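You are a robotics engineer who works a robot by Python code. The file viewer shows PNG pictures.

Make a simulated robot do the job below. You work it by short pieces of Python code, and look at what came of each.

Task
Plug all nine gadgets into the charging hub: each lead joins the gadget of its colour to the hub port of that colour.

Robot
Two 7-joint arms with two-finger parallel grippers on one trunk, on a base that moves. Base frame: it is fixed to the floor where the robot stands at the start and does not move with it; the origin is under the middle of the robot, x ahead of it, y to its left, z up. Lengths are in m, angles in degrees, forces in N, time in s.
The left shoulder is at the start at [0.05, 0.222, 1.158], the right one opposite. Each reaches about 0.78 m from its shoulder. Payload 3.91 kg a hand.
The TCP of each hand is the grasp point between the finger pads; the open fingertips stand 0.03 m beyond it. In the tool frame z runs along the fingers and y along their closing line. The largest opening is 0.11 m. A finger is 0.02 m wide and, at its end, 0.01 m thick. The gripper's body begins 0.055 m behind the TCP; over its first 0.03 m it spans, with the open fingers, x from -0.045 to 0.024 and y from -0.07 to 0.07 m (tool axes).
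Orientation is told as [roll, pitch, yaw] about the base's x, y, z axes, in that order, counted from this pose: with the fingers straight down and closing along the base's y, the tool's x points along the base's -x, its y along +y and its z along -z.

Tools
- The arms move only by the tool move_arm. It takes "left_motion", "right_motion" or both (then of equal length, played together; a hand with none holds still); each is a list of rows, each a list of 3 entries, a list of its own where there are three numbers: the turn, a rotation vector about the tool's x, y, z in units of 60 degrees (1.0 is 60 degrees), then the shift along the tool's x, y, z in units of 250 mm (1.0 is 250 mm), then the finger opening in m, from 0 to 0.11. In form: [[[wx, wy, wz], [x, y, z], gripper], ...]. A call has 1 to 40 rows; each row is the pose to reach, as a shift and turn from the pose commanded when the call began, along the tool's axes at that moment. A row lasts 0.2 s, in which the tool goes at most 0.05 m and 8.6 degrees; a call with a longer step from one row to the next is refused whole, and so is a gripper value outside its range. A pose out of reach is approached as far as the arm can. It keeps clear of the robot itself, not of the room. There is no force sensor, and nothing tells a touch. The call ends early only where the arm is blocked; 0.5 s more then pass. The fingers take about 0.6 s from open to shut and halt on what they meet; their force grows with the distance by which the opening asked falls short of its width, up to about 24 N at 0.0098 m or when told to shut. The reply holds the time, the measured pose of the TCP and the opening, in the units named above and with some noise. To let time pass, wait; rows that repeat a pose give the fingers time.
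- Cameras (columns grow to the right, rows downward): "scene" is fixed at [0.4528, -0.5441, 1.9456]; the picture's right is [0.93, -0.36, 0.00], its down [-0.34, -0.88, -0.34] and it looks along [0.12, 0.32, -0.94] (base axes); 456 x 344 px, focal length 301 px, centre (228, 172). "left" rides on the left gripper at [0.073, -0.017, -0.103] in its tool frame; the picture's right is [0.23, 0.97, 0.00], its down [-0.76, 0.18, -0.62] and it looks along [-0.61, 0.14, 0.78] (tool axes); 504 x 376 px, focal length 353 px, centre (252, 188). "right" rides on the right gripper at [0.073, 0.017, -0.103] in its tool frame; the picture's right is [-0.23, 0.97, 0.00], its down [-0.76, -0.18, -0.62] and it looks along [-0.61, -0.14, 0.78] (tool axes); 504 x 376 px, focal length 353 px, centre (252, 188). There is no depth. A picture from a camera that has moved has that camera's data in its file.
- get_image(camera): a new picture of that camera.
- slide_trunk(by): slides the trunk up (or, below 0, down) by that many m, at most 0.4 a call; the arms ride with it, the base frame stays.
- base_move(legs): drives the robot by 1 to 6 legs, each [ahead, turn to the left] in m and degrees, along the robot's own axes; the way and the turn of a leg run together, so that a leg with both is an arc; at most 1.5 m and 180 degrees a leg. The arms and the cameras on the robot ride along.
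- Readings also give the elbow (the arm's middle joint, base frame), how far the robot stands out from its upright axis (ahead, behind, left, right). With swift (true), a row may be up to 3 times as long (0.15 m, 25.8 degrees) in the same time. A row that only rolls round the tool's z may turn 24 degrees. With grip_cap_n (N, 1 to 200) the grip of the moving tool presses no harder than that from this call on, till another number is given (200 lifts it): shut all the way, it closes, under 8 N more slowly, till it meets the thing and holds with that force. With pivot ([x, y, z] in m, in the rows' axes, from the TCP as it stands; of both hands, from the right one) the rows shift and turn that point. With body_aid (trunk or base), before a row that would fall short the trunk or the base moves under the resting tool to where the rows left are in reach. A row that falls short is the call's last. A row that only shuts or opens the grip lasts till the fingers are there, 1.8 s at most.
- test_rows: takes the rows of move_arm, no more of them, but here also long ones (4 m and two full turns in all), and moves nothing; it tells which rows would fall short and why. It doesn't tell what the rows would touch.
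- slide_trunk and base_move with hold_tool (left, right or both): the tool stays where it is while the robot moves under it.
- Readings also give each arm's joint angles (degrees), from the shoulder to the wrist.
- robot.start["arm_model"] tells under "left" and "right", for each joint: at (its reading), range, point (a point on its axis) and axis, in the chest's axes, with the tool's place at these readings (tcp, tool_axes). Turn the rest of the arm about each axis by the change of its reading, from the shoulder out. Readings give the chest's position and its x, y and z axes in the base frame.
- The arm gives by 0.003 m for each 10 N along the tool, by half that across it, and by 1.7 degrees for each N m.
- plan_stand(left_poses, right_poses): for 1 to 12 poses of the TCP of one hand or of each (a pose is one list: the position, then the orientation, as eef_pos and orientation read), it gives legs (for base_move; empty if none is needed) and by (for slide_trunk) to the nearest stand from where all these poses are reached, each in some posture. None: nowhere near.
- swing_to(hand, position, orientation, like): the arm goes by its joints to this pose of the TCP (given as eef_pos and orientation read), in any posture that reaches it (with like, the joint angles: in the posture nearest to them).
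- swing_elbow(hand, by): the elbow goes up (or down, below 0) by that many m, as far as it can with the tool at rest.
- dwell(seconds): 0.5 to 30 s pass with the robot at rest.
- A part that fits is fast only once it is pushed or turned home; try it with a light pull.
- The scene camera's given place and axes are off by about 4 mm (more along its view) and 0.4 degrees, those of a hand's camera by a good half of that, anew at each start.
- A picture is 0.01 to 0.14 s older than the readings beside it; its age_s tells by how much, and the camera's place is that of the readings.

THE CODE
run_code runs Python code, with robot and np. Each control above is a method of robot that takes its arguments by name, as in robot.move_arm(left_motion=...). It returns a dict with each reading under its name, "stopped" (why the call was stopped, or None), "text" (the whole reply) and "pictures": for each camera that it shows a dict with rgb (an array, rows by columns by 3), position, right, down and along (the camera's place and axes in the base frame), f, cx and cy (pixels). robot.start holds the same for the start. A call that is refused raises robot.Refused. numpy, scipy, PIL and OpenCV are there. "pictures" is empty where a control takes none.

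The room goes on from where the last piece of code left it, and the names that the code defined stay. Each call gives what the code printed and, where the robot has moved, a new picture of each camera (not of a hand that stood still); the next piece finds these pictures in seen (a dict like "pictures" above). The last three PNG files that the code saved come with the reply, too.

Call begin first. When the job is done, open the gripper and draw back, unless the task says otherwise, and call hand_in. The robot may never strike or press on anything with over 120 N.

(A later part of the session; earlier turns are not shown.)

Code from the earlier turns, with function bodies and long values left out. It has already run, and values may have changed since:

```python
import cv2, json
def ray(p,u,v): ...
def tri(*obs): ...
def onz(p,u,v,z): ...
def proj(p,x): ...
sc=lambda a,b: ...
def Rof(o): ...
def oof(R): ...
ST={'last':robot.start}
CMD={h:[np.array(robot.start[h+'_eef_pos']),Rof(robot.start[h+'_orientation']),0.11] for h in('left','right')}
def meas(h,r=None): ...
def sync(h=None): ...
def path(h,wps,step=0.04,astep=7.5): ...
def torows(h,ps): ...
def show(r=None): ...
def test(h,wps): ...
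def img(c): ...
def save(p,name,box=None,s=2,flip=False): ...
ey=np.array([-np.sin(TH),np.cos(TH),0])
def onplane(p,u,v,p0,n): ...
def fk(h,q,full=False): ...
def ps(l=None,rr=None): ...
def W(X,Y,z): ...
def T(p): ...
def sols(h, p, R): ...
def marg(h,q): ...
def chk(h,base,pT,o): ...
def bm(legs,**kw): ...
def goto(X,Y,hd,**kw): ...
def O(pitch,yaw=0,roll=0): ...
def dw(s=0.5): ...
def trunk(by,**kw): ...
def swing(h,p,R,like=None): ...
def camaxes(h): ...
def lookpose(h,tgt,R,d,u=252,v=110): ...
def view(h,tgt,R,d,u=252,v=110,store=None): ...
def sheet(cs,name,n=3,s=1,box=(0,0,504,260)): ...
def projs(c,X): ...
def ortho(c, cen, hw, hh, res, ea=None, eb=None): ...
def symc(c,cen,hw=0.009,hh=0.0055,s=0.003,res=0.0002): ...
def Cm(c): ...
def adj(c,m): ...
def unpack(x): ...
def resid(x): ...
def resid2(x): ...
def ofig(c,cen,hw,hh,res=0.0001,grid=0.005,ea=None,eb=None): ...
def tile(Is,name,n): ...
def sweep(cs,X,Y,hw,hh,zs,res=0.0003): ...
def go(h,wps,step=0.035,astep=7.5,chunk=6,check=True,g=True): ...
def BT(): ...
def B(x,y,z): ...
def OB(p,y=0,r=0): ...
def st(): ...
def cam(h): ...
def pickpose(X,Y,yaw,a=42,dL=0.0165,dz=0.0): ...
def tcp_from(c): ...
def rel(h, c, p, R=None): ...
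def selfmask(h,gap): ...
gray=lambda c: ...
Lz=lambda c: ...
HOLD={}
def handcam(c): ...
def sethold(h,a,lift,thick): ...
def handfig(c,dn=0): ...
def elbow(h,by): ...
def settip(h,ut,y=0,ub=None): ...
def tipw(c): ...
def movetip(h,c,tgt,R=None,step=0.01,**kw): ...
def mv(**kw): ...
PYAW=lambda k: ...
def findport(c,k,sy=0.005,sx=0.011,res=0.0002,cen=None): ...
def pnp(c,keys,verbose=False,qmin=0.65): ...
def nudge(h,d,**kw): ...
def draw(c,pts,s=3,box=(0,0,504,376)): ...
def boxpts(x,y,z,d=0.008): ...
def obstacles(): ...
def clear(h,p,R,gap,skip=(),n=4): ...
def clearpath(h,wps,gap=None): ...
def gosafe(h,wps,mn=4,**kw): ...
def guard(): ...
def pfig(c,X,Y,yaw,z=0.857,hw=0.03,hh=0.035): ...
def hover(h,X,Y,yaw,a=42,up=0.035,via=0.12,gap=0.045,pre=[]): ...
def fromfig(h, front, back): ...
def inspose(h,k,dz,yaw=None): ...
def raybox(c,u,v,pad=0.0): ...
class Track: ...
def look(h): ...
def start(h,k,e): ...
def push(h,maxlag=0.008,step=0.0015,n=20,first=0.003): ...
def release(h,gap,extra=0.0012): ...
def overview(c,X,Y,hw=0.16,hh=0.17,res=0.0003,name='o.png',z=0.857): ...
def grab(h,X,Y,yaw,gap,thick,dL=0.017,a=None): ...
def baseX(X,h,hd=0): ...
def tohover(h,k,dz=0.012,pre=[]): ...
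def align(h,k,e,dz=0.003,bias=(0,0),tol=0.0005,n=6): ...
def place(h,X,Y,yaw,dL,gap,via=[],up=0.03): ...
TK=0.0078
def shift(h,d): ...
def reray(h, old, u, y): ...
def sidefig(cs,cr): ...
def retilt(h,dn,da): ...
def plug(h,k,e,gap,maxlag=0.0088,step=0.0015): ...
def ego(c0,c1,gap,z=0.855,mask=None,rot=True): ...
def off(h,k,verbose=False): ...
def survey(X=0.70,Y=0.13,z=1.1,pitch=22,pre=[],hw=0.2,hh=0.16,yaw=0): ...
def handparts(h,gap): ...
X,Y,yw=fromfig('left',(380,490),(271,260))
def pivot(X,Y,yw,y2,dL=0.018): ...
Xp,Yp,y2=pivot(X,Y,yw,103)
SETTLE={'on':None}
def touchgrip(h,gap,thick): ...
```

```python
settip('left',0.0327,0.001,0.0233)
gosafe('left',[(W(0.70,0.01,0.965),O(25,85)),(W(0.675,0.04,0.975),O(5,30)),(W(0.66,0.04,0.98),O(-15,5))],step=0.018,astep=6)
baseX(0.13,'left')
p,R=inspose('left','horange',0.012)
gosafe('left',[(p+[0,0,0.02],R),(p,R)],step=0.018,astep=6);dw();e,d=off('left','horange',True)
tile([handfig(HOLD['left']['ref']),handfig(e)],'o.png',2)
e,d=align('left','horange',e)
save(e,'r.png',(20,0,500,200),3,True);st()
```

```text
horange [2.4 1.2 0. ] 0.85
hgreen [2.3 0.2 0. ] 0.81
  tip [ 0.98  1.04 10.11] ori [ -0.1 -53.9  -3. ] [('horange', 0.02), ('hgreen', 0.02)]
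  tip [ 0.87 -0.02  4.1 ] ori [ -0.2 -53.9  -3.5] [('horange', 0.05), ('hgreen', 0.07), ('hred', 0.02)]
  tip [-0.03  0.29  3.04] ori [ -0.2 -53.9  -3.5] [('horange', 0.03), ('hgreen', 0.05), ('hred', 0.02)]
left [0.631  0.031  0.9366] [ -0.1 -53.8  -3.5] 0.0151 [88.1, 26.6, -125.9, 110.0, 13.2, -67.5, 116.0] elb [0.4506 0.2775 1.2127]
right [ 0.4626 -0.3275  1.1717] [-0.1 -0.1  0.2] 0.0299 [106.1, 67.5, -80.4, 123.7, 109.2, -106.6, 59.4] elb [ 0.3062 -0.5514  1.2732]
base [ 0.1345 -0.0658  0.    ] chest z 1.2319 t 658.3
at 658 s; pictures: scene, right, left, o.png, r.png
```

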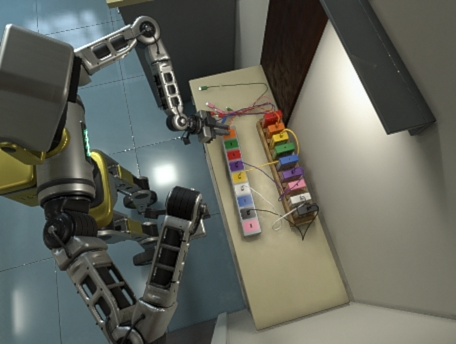

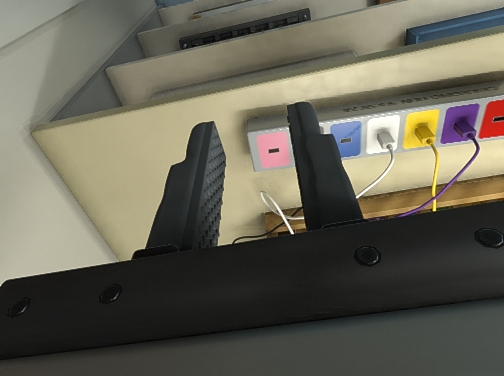

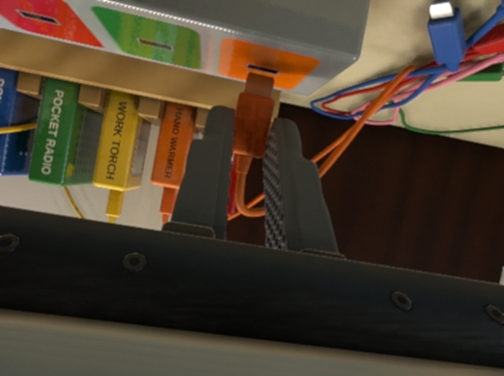

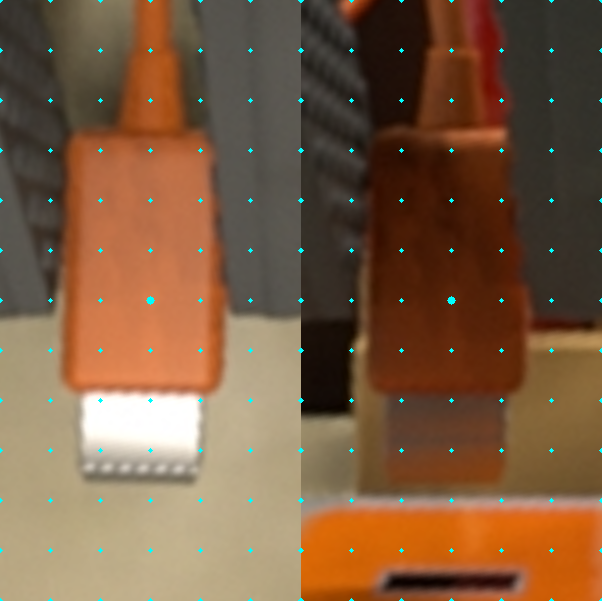

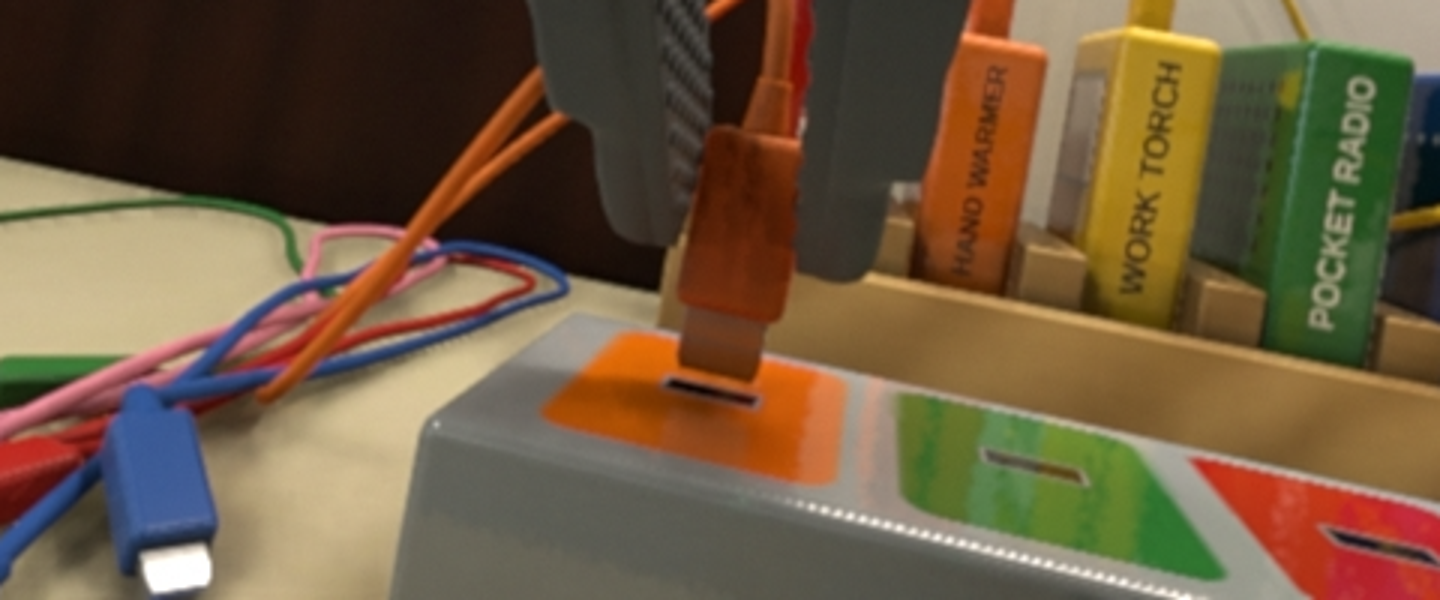

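```python
settip('left',0.0327,0.0007,0.0233)
ok=plug('left','horange',e,0.025)
```

```text
cmd 0.5 tip [-0.3  -0.49  1.61] ori [ -0.2 -53.9  -3.4] 106
  cmd -1.0 tip [ 0.51  0.84 -0.44] ori [ -0.3 -54.1  -3.4] 97
  cmd -2.5 tip [ 0.59  0.85 -0.89] ori [ -0.3 -54.2  -3.4] 70
  cmd -4.0 tip [ 0.41  0.63 -1.53] ori [ -0.1 -54.5  -3.5] 84
  cmd -5.5 tip [ 0.45  0.12 -2.55] ori [  0.1 -54.7  -3.6] 82
  cmd -7.0 tip [ 0.06  0.36 -2.63] ori [  0.4 -54.9  -3.8] 75
  cmd -8.5 tip [ 0.17  0.37 -3.71] ori [  0.4 -55.1  -3.7] 77
  cmd -10.0 tip [ 0.02  0.49 -3.78] ori [  0.6 -55.1  -3.8] 70
  cmd -11.5 tip [ 0.16  0.12 -4.65] ori [  0.5 -55.1  -3.7] 79
  cmd -13.0 tip [-0.21  0.23 -7.27] ori [  0.6 -55.   -3.7] 75
  cmd -14.5 tip [-0.22  0.37 -8.57] ori [  0.6 -55.   -3.8] 71
  cmd -16.0 tip [-0.32  0.17 -8.65] ori [  0.7 -55.1  -3.7] 75
  cmd -17.5 tip [-0.39  0.07 -8.55] ori [  0.7 -55.3  -3.7] 76
depth 8.55 of 9.4 lag 8.9 False
at 665 s; pictures: scene, left, r.png
```

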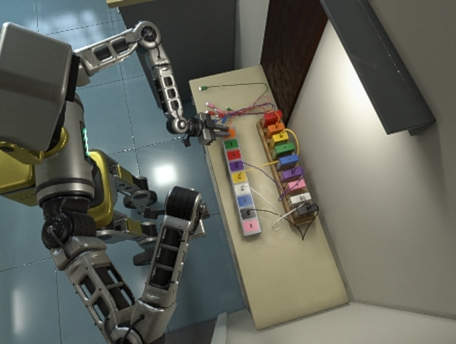

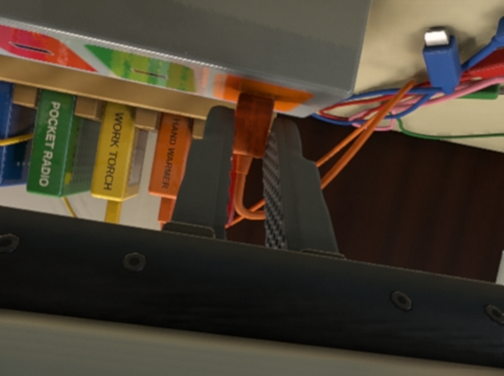

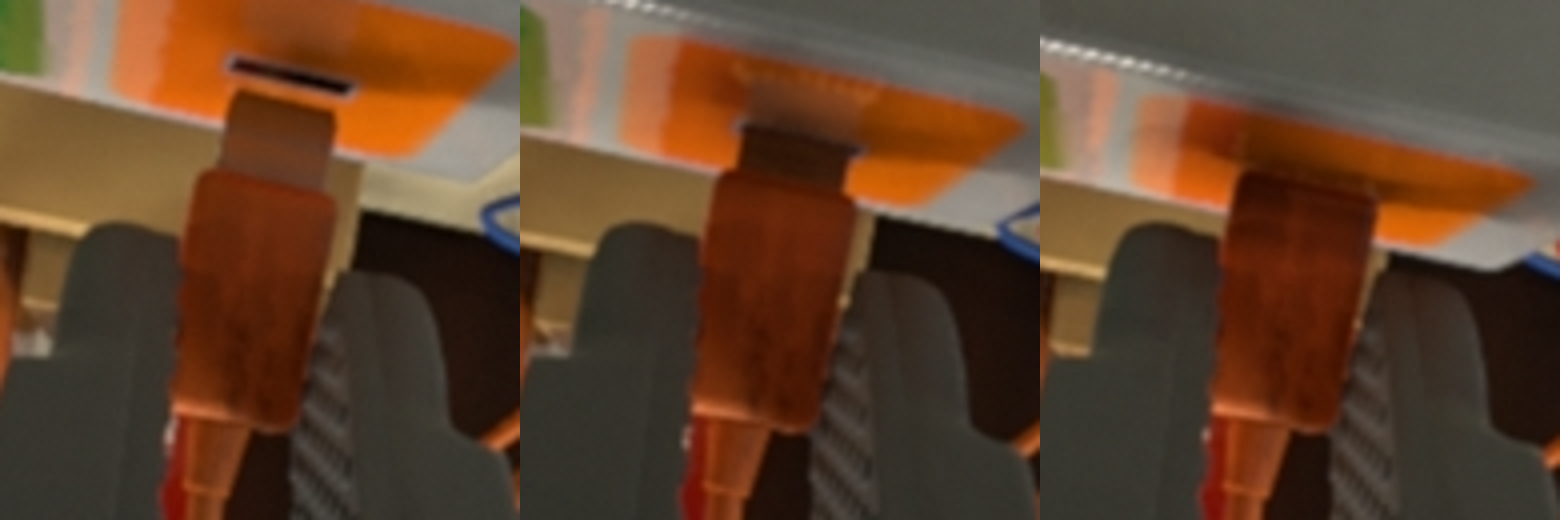

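```python
shift('left',[0,0,-0.001]);release('left',0.025,0.0012)
gosafe('left',[(W(0.58,0.04,1.04),O(-35)),(W(0.60,0.10,1.08),O(0))])
baseX(0.268,'left')
c=survey(0.69,0.13,1.04,22)
```

```text
cmd -18.5 tip [-0.01  0.34 -8.63] ori [  0.7 -55.6  -3.8] 74
  cmd -19.7 tip [-0.29  0.18 -8.66] ori [  0.6 -55.7  -3.6] 72
  cmd -10.9 tip [-0.51  0.24 -8.84] ori [  0.3 -54.8  -3.5] 74
at 678 s; pictures: scene, right, left, r.png, o.png
```

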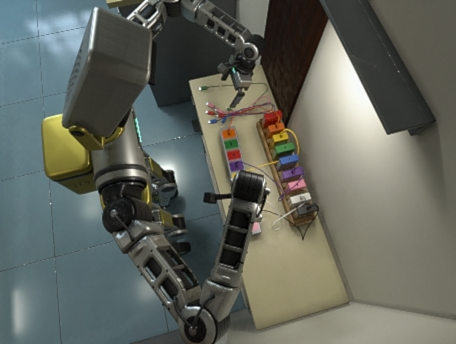

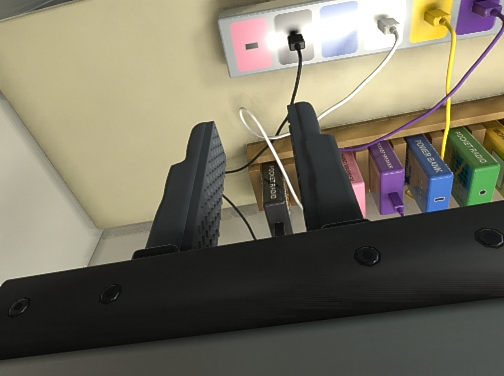

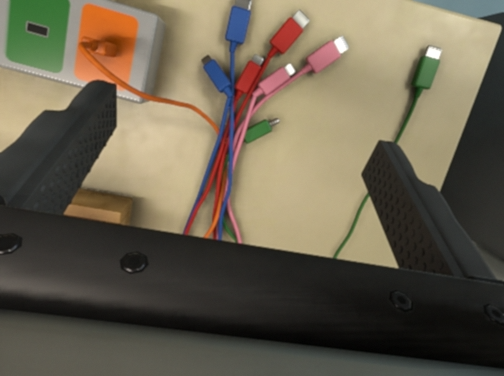

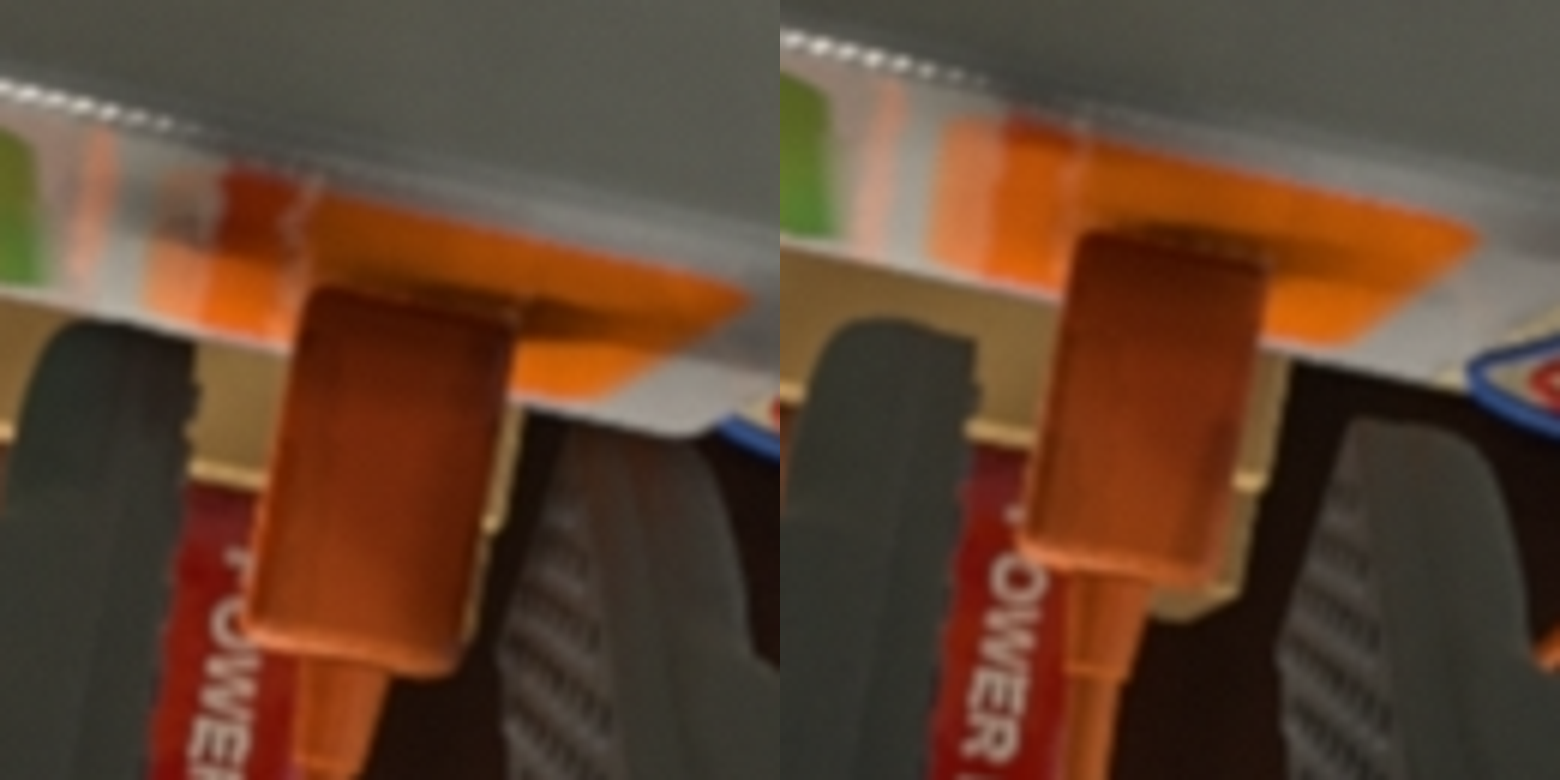

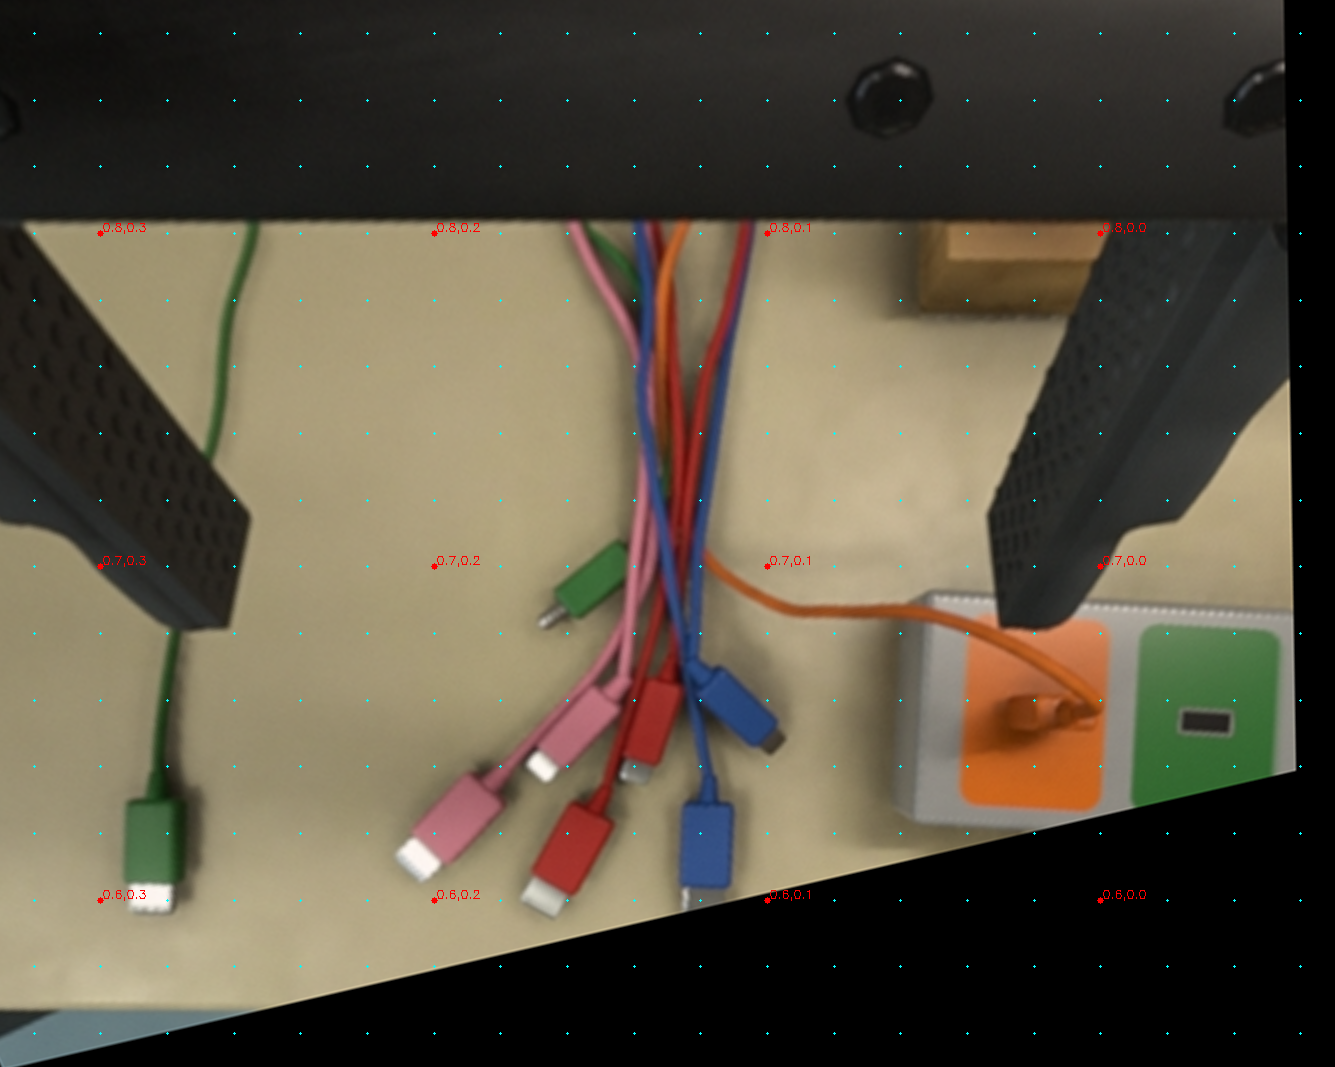

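```python
gosafe('left',[(W(0.79,0.16,1.0),O(15,0),0.11)]);dw();c=cam('left')
save(c,'l.png',(60,0,440,250),4,True)
```

```text
clearance (-10.9, 'flange', 'wall', 7, 8)
Traceback (most recent call last):
  File "code105", line 2, in <module>
    gosafe('left',[(W(0.79,0.16,1.0),O(15,0),0.11)]);dw();c=cam('left')
    ~~~~~~^^^^^^^^^^^^^^^^^^^^^^^^^^^^^^^^^^^^^^^^^^
  File "code47", line 36, in gosafe
    if m[0]<mn: print('clearance',m);raise RuntimeError('clear')
                                     ^^^^^^^^^^^^^^^^^^^^^^^^^^^
RuntimeError: clear
at 678 s; pictures: none, as the robot has not moved
```

```python
gosafe('left',[(W(0.76,0.17,0.98),O(0,-10),0.11)]);dw();c=cam('left')
save(c,'l.png',(60,0,440,250),4,True)
```

```text
at 679 s; pictures: scene, left, l.png
```

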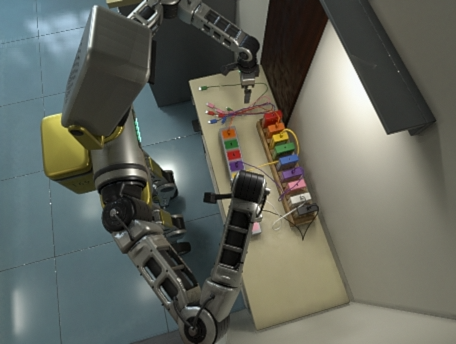

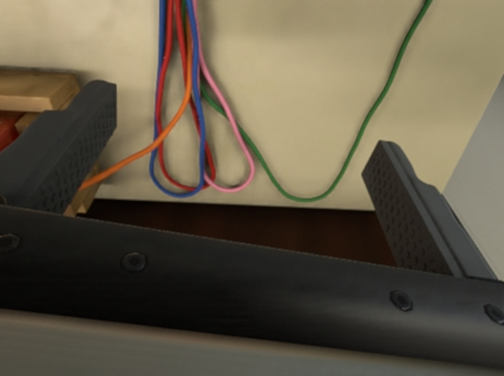

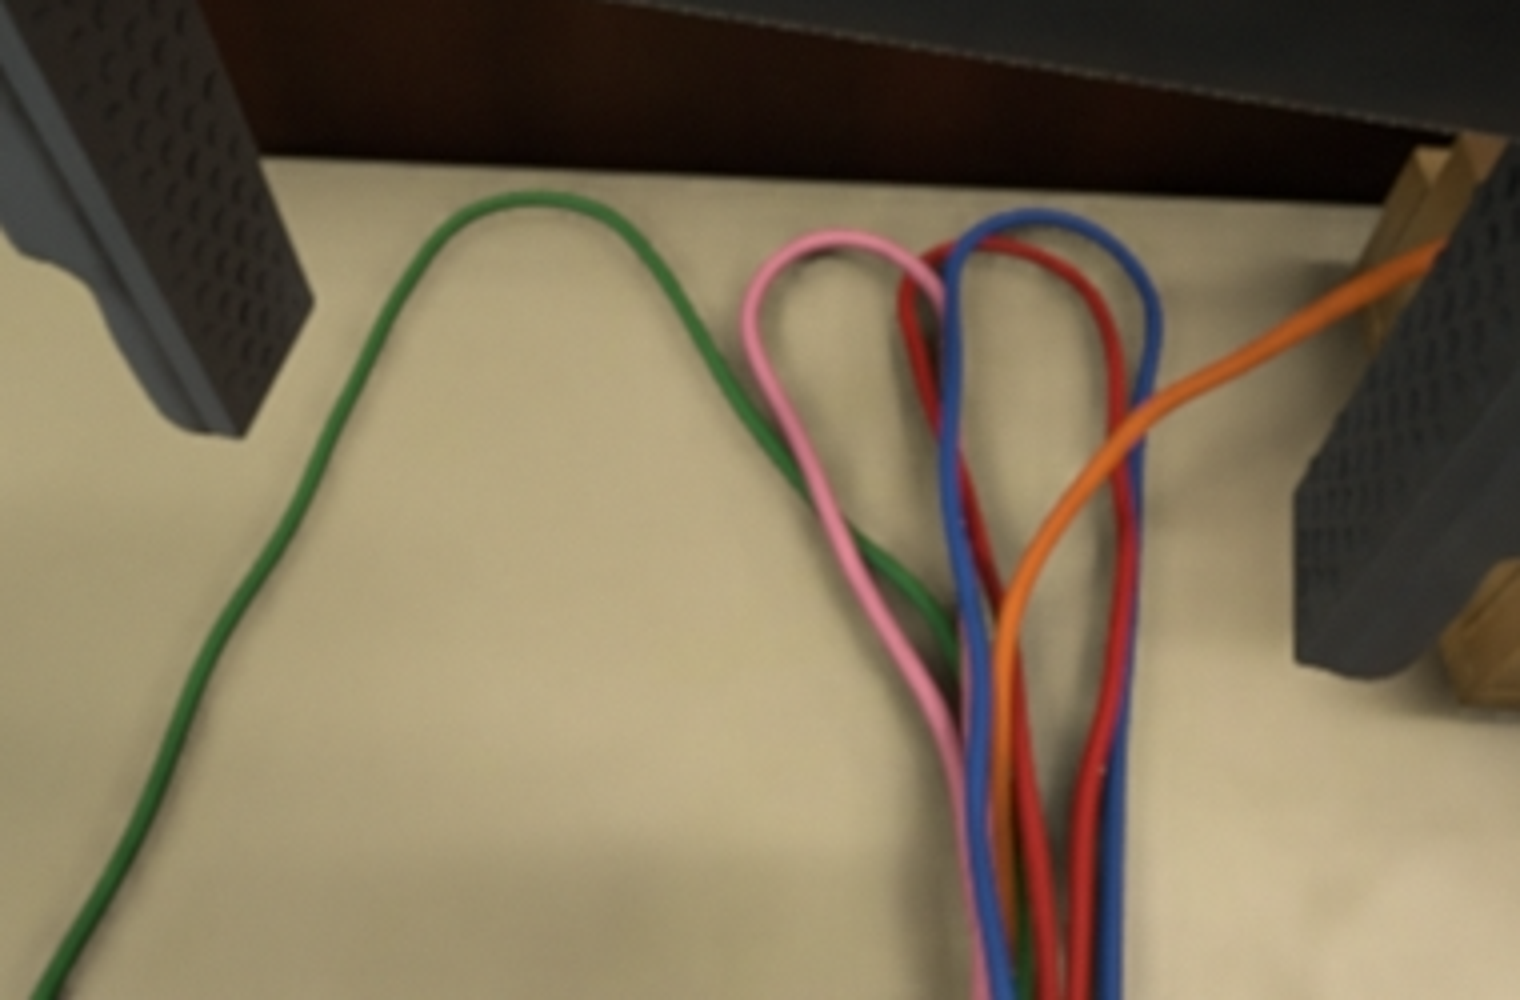

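```python
hover('left',0.6035,0.118,0,pre=[(W(0.68,0.14,1.03),O(25,0),0.04)],gap=0.04)
```

```text
grasp clearance [(13.2, 'rail', 'hub'), (19.7, 'box', 'hub'), (24.0, 'rail', 'plughorange'), (27.2, 'fing', 'hub')]
left [0.6362 0.1184 0.9148] [ 0. 42.  0.] 0.0397 [82.2, 31.0, -113.3, 77.4, 118.9, -92.4, 41.1] elb [0.5759 0.2935 1.1903]
right [ 0.5963 -0.3279  1.171 ] [-0.1 -0.1  0.1] 0.0299 [104.7, 67.6, -79.6, 124.1, 108.5, -106.4, 59.4] elb [ 0.4416 -0.5558  1.2735]
base [ 0.2659 -0.0677  0.    ] chest z 1.2367 t 683.4
at 683 s; pictures: scene, left, o.png
```

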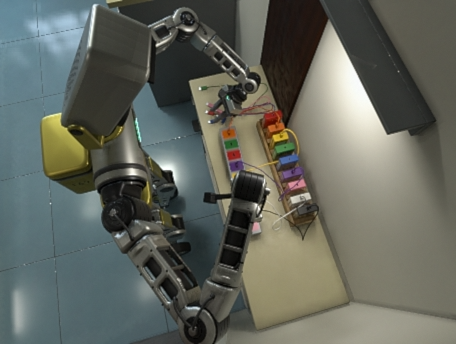

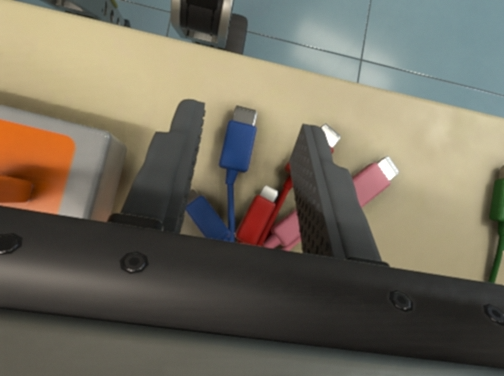

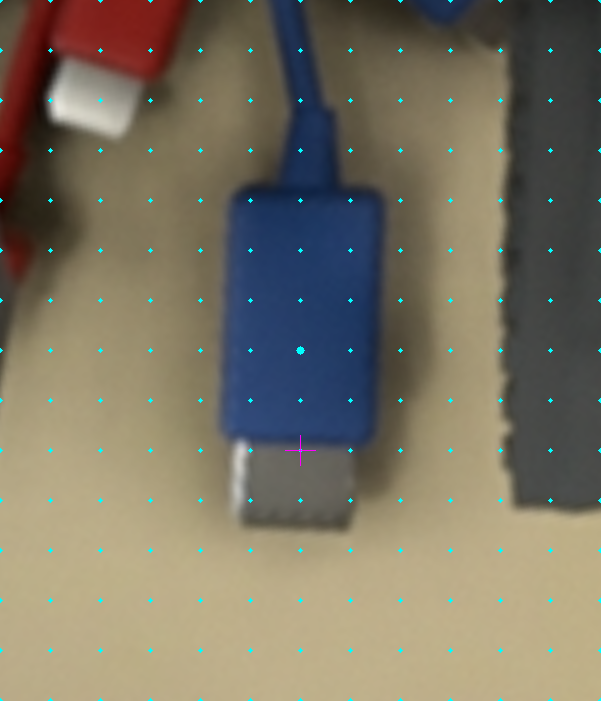

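```python
grab('left',*fromfig('left',(297,442),(307,187)),0.024,TK,dL=0.0175)
```

```text
[ 0.6043  0.1183 -2.2457] [(13.2, 'rail', 'hub'), (16.9, 'box', 'hub'), (21.9, 'rail', 'plughorange'), (26.6, 'fing', 'hub')]
descent [851.3 850.8 850.2 849.7 849.9 849.8] 53
gap 0.0153 lift 0 a 42.55193483377912 ori [-0.0229 42.5515 -8.3261]
gap 0.0153
at 691 s; pictures: scene, left, o.png
```

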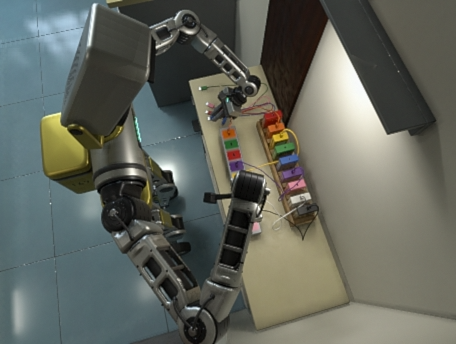

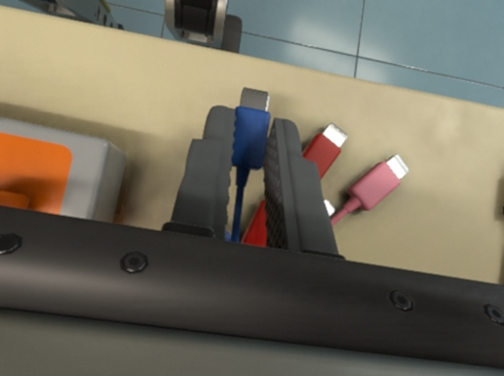

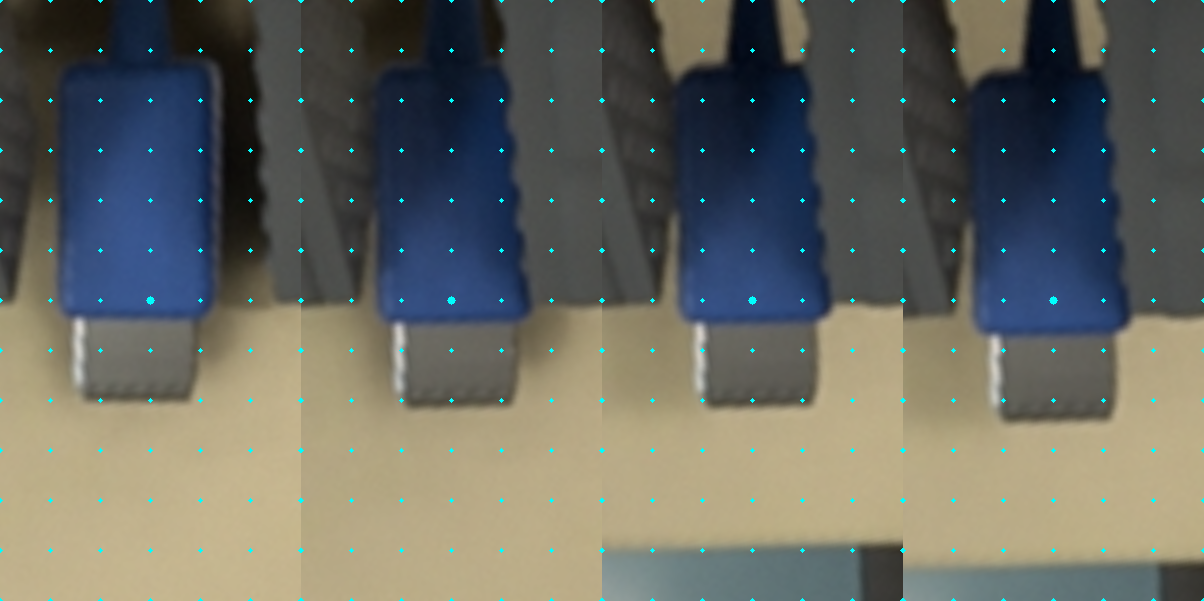

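```python
settip('left',0.0264,-0.0001,0.0172)
R=O(-22,62);pr=lookpose('right',W(0.75,0.13,0.92),R,0.40,252,110);print(T(pr))
gosafe('right',[(pr,R,0.11)]);V_=[]
for wp in [(W(0.66,0.135,1.05),O(20,0)),(W(0.71,0.15,1.15),O(0,0)),(W(0.73,0.16,1.24),O(-15,0))]:
    gosafe('left',[wp],step=0.015,astep=5);dw();V_.append(cam('right'))
tile([np.rot90(cv2.resize(c['rgb'][:250,80:420],None,fx=1.6,fy=1.6,interpolation=cv2.INTER_CUBIC),2).copy() for c in V_],'r.png',3)
```

```text
[ 0.6421 -0.0244  1.1209]
at 704 s; pictures: scene, right, left, r.png
```

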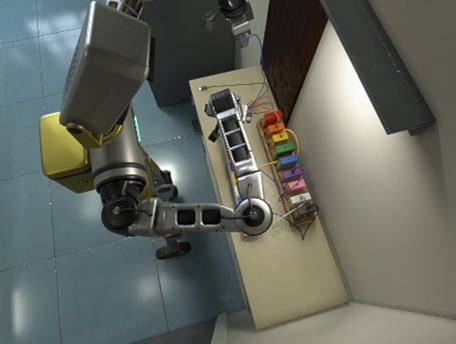

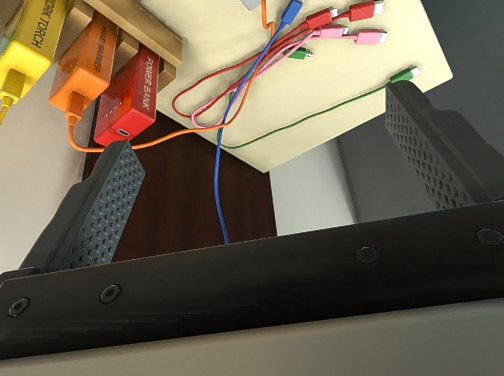

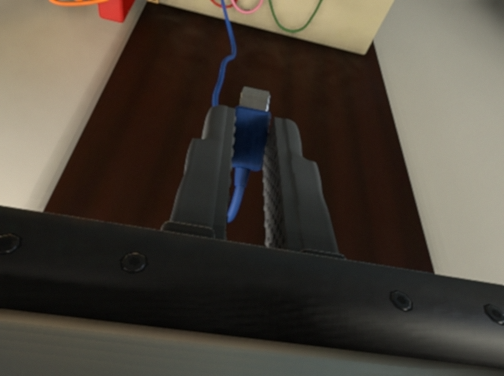

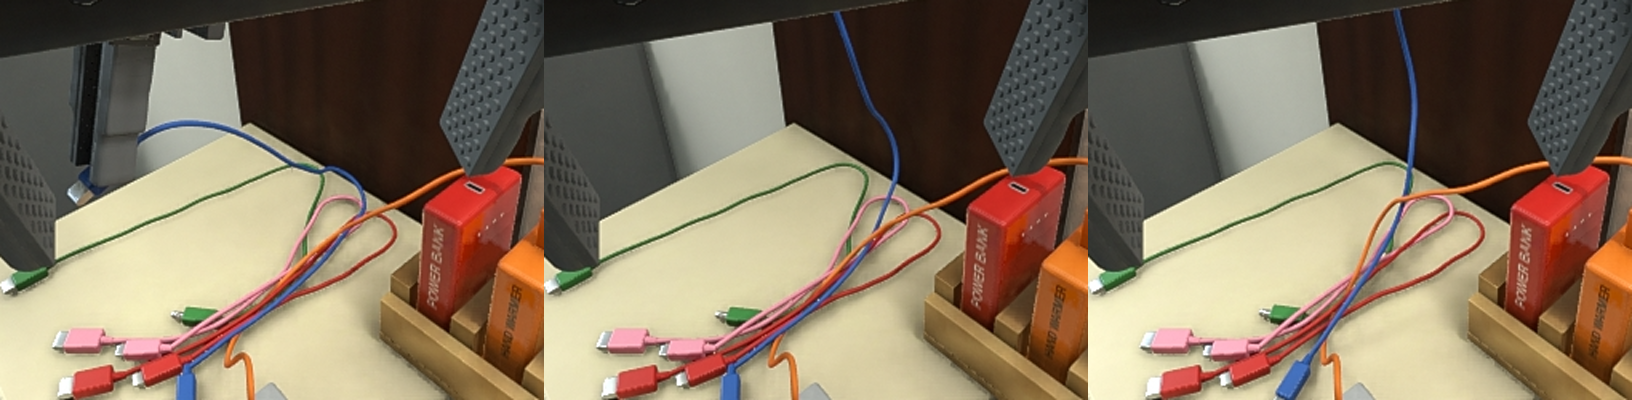

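```python
V_=[]
for wp in [(W(0.76,0.16,1.30),O(-25,0)),(W(0.77,0.16,1.37),O(-35,0)),(W(0.77,0.16,1.44),O(-45,0))]:
    gosafe('left',[wp],step=0.012,astep=5);dw();V_.append(cam('right'))
def strip(V_,box=(80,0,420,250),s=1.6,name='r.png'):
    tile([np.rot90(cv2.resize(c['rgb'][box[1]:box[3],box[0]:box[2]],None,fx=s,fy=s,interpolation=cv2.INTER_CUBIC),2).copy() for c in V_],name,3)
strip(V_);st()
```

```text
left [0.7706 0.1597 1.4401] [  0.1 -45.1   0. ] 0.0152 [136.9, 41.7, -91.1, 84.3, 91.2, -90.3, 42.7] elb [0.4792 0.3402 1.4133]
right [ 0.6426 -0.0228  1.1215] [ -0.2 -22.1  62. ] 0.11 [93.2, 20.3, -82.3, 112.3, 84.8, -78.0, 31.0] elb [ 0.6017 -0.3769  1.2607]
base [ 0.2659 -0.0677  0.    ] chest z 1.2417 t 712.7
at 713 s; pictures: scene, left, r.png
```

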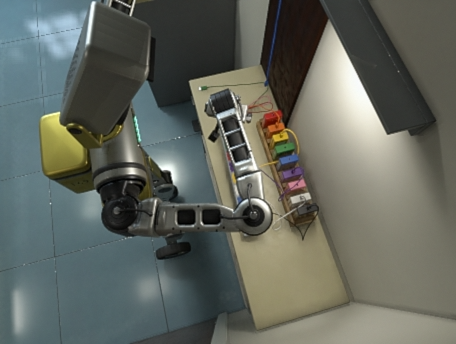

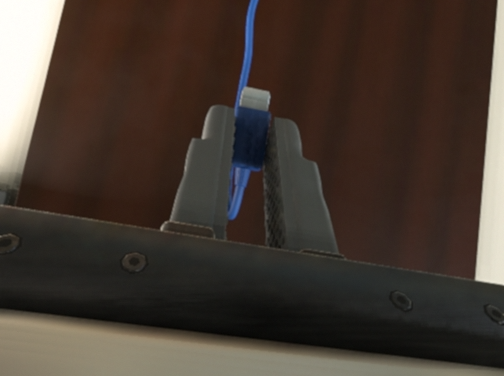

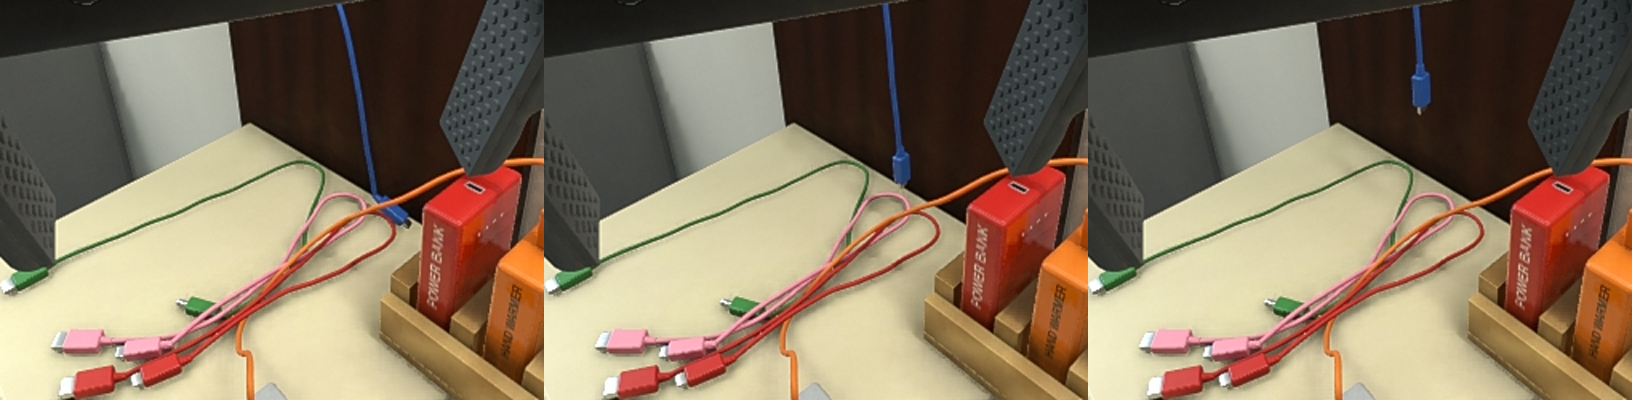

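```python
c=V_[-1];u,v=420-(1420-1088)/1.6,250-113/1.6;print(T(onplane(c,u,v,W(0,0.16,0),ey)))
go('right',[(W(0.62,-0.2,1.15),O(-10,25),0.03),(B(0.32,-0.26,1.15),OB(0),0.03)])
go('left',[(W(0.70,0.12,1.47),O(-45,0)),(B(0.41,0.09,1.47),OB(-45))],step=0.012)
bm([[-0.02,0]]);bm([[0,-20]]);bm([[0,-20]]);dw(2);st()
```

```text
[0.8451 0.16   0.9589]
left [ 0.6148 -0.2637  1.4697] [  0.  -45.1 -40.4] 0.0152 [145.9, 25.8, -87.0, 88.5, 99.6, -98.0, 63.7] elb [0.617  0.0559 1.4732]
right [ 0.3219 -0.4735  1.1495] [ -0.1   0.1 -40.1] 0.0296 [101.1, 70.1, -80.4, 128.2, 105.7, -103.3, 59.9] elb [ 0.0533 -0.5479  1.2662]
base [  0.246   -0.0628 -40.3   ] chest z 1.2421 t 728.8
at 729 s; pictures: scene, right, left
```

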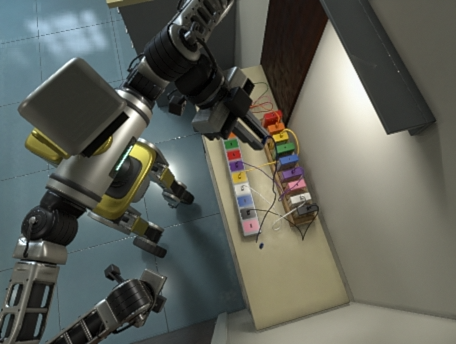

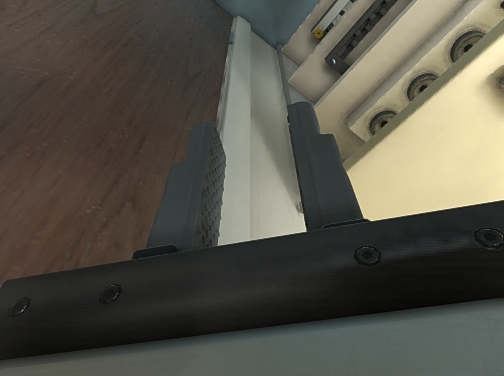

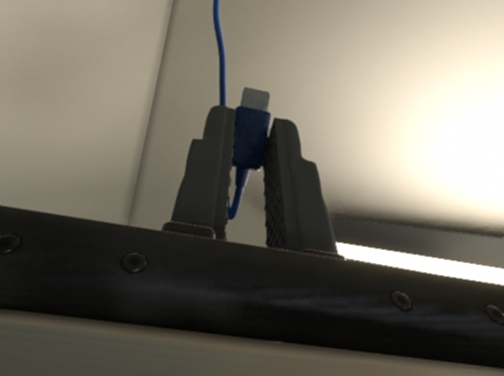

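```python
s=img('scene');print(T(onz(s,261,246,0.99)))
print(test('left',[(W(0.61,-0.44,1.44),O(-45,-45)),(W(0.61,-0.45,1.34),O(-45,-45))]))
go('left',[(W(0.61,-0.44,1.44),O(-45,-45)),(W(0.61,-0.45,1.36),O(-45,-45))],step=0.01)
R=O(-30,-5);pr=lookpose('right',W(0.67,-0.50,0.87),R,0.40,252,110);print(T(pr),test('right',[(pr,R,0.11)]))
dw(2);st();save(img('scene'),'s.png',(200,170,380,340),5)
```

```text
[ 0.6341 -0.4208  0.99  ]
every row is in reach
[ 0.4596 -0.4587  1.0429] every row is in reach
left [ 0.6084 -0.4519  1.3606] [  0.1 -44.8 -45. ] 0.015 [129.4, 1.2, -94.5, 68.9, 87.8, -80.9, 64.7] elb [ 0.5955 -0.0906  1.4316]
right [ 0.3219 -0.4735  1.1495] [ -0.1   0.1 -40.1] 0.0296 [101.0, 70.1, -80.4, 128.2, 105.7, -103.2, 59.9] elb [ 0.0539 -0.55    1.2691]
base [  0.246   -0.0628 -40.3   ] chest z 1.2425 t 745.0
at 745 s; pictures: scene, left, s.png
```

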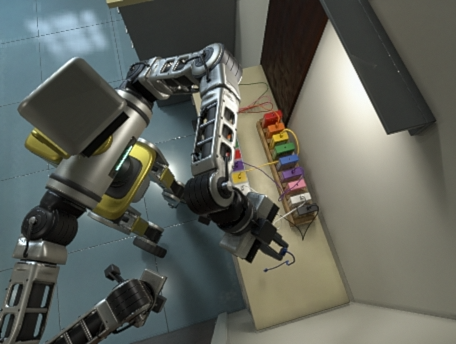

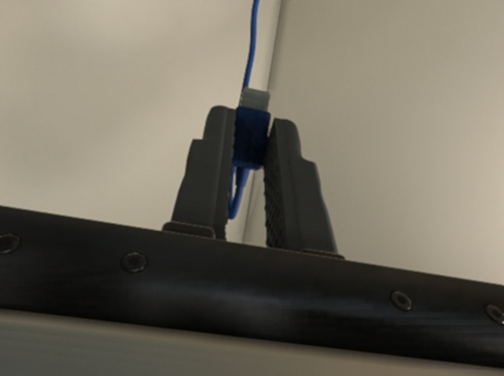

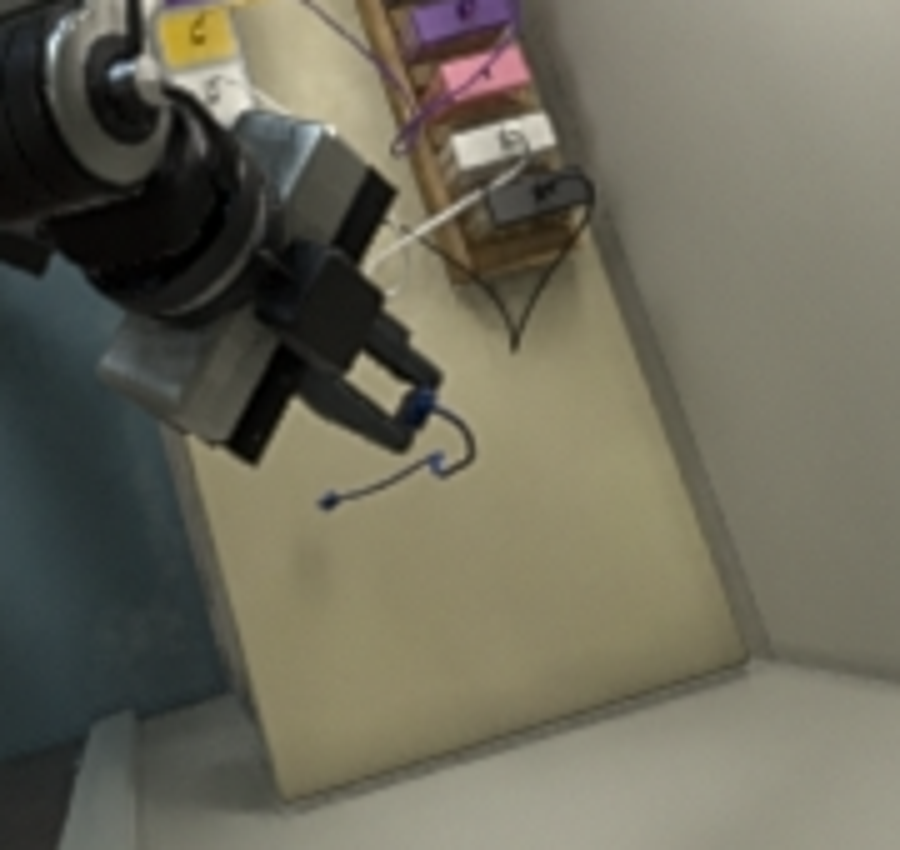

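```python
go('left',[(W(0.625,-0.46,1.335),O(-45,-45)),(W(0.64,-0.42,1.29),O(-45,-42)),(W(0.65,-0.36,1.22),O(-45,-35))],step=0.008,astep=4);dw()
s1=img('scene')
go('left',[(W(0.65,-0.29,1.10),O(-46,-20)),(W(0.63,-0.245,1.03),O(-47,-8))],step=0.012,astep=4);dw();st()
sheet([s1,img('scene')],'s.png',2,4,(200,170,380,340))
```

```text
left [ 0.6292 -0.246   1.0316] [  0.1 -47.1  -8.3] 0.015 [107.8, 13.1, -123.2, 122.8, 59.9, -94.0, 145.0] elb [ 0.6742 -0.0714  1.3195]
right [ 0.3219 -0.4735  1.1495] [ -0.1   0.1 -40.1] 0.0296 [101.3, 70.0, -80.2, 128.1, 106.0, -103.5, 59.9] elb [ 0.0496 -0.5496  1.2703]
base [  0.246   -0.0628 -40.3   ] chest z 1.2417 t 759.2
at 759 s; pictures: scene, left, s.png
```

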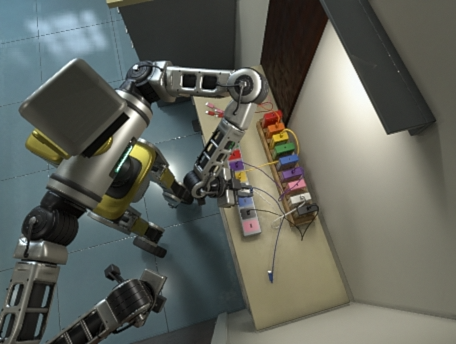

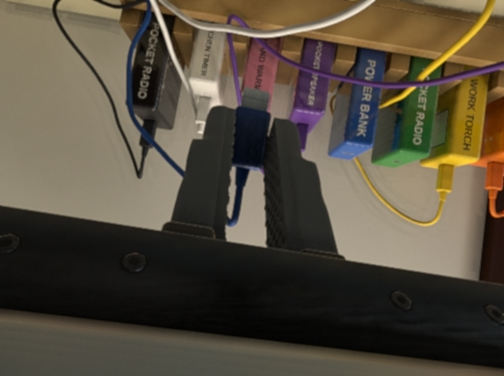

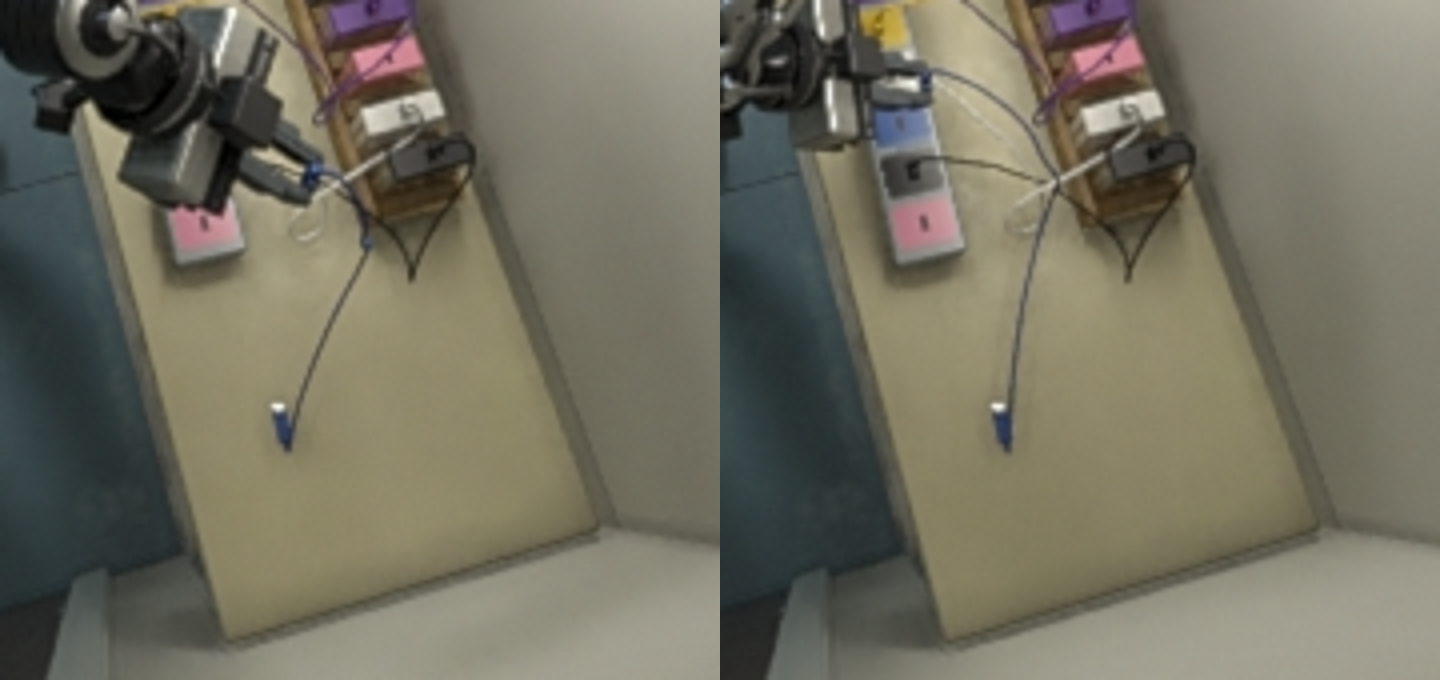

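```python
S_=[]
for Y in(-0.19,-0.16,-0.135):
    go('left',[(W(0.66,Y,1.08),O(-47,-15))],step=0.008,astep=4);dw();S_.append(img('scene'))
sheet(S_,'s.png',3,4,(220,190,340,310))
```

```text
left hand would fall short: row 1 (row 1: joint 4 at its end (1 is at the shoulder); short by 0.023 m and 0.0 degrees; the last pose is in reach with the trunk moved by -0.15 m; with body_aid the robot looks for a place from which the rows are in reach)
Traceback (most recent call last):
  File "code114", line 4, in <module>
    go('left',[(W(0.66,Y,1.08),O(-47,-15))],step=0.008,astep=4);dw();S_.append(img('scene'))
    ~~^^^^^^^^^^^^^^^^^^^^^^^^^^^^^^^^^^^^^^^^^^^^^^^^^^^^^^^^^
  File "code20", line 8, in go
    if 'every row' not in t: print(t);raise RuntimeError('reach')
                                      ^^^^^^^^^^^^^^^^^^^^^^^^^^^
RuntimeError: reach
at 765 s; pictures: scene, left
```

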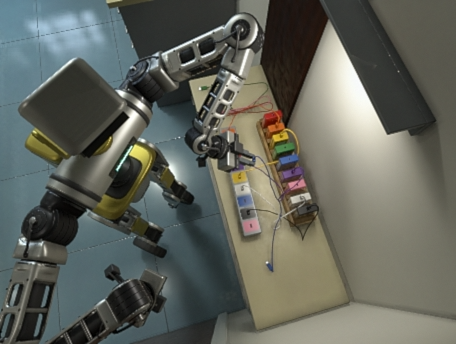

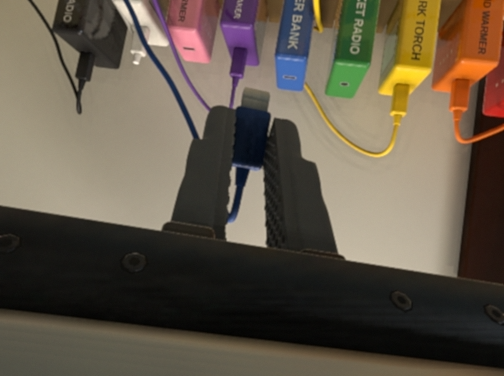

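```python
go('left',[(W(0.64,-0.30,1.24),O(-45,-30)),(W(0.63,-0.40,1.37),O(-45,-42)),(W(0.625,-0.485,1.355),O(-45,-45))],step=0.01,astep=4);dw(3)
S_=[img('scene')]
go('left',[(W(0.628,-0.47,1.333),O(-45,-45)),(W(0.635,-0.43,1.322),O(-45,-43)),(W(0.645,-0.39,1.30),O(-45,-40))],step=0.008,astep=4);S_.append(img('scene'))
go('left',[(W(0.65,-0.345,1.25),O(-45,-35)),(W(0.65,-0.29,1.14),O(-46,-20))],step=0.01,astep=4);dw();S_.append(img('scene'))
sheet(S_,'s.png',3,4,(220,190,340,310))
```

```text
at 794 s; pictures: scene, left, s.png
```

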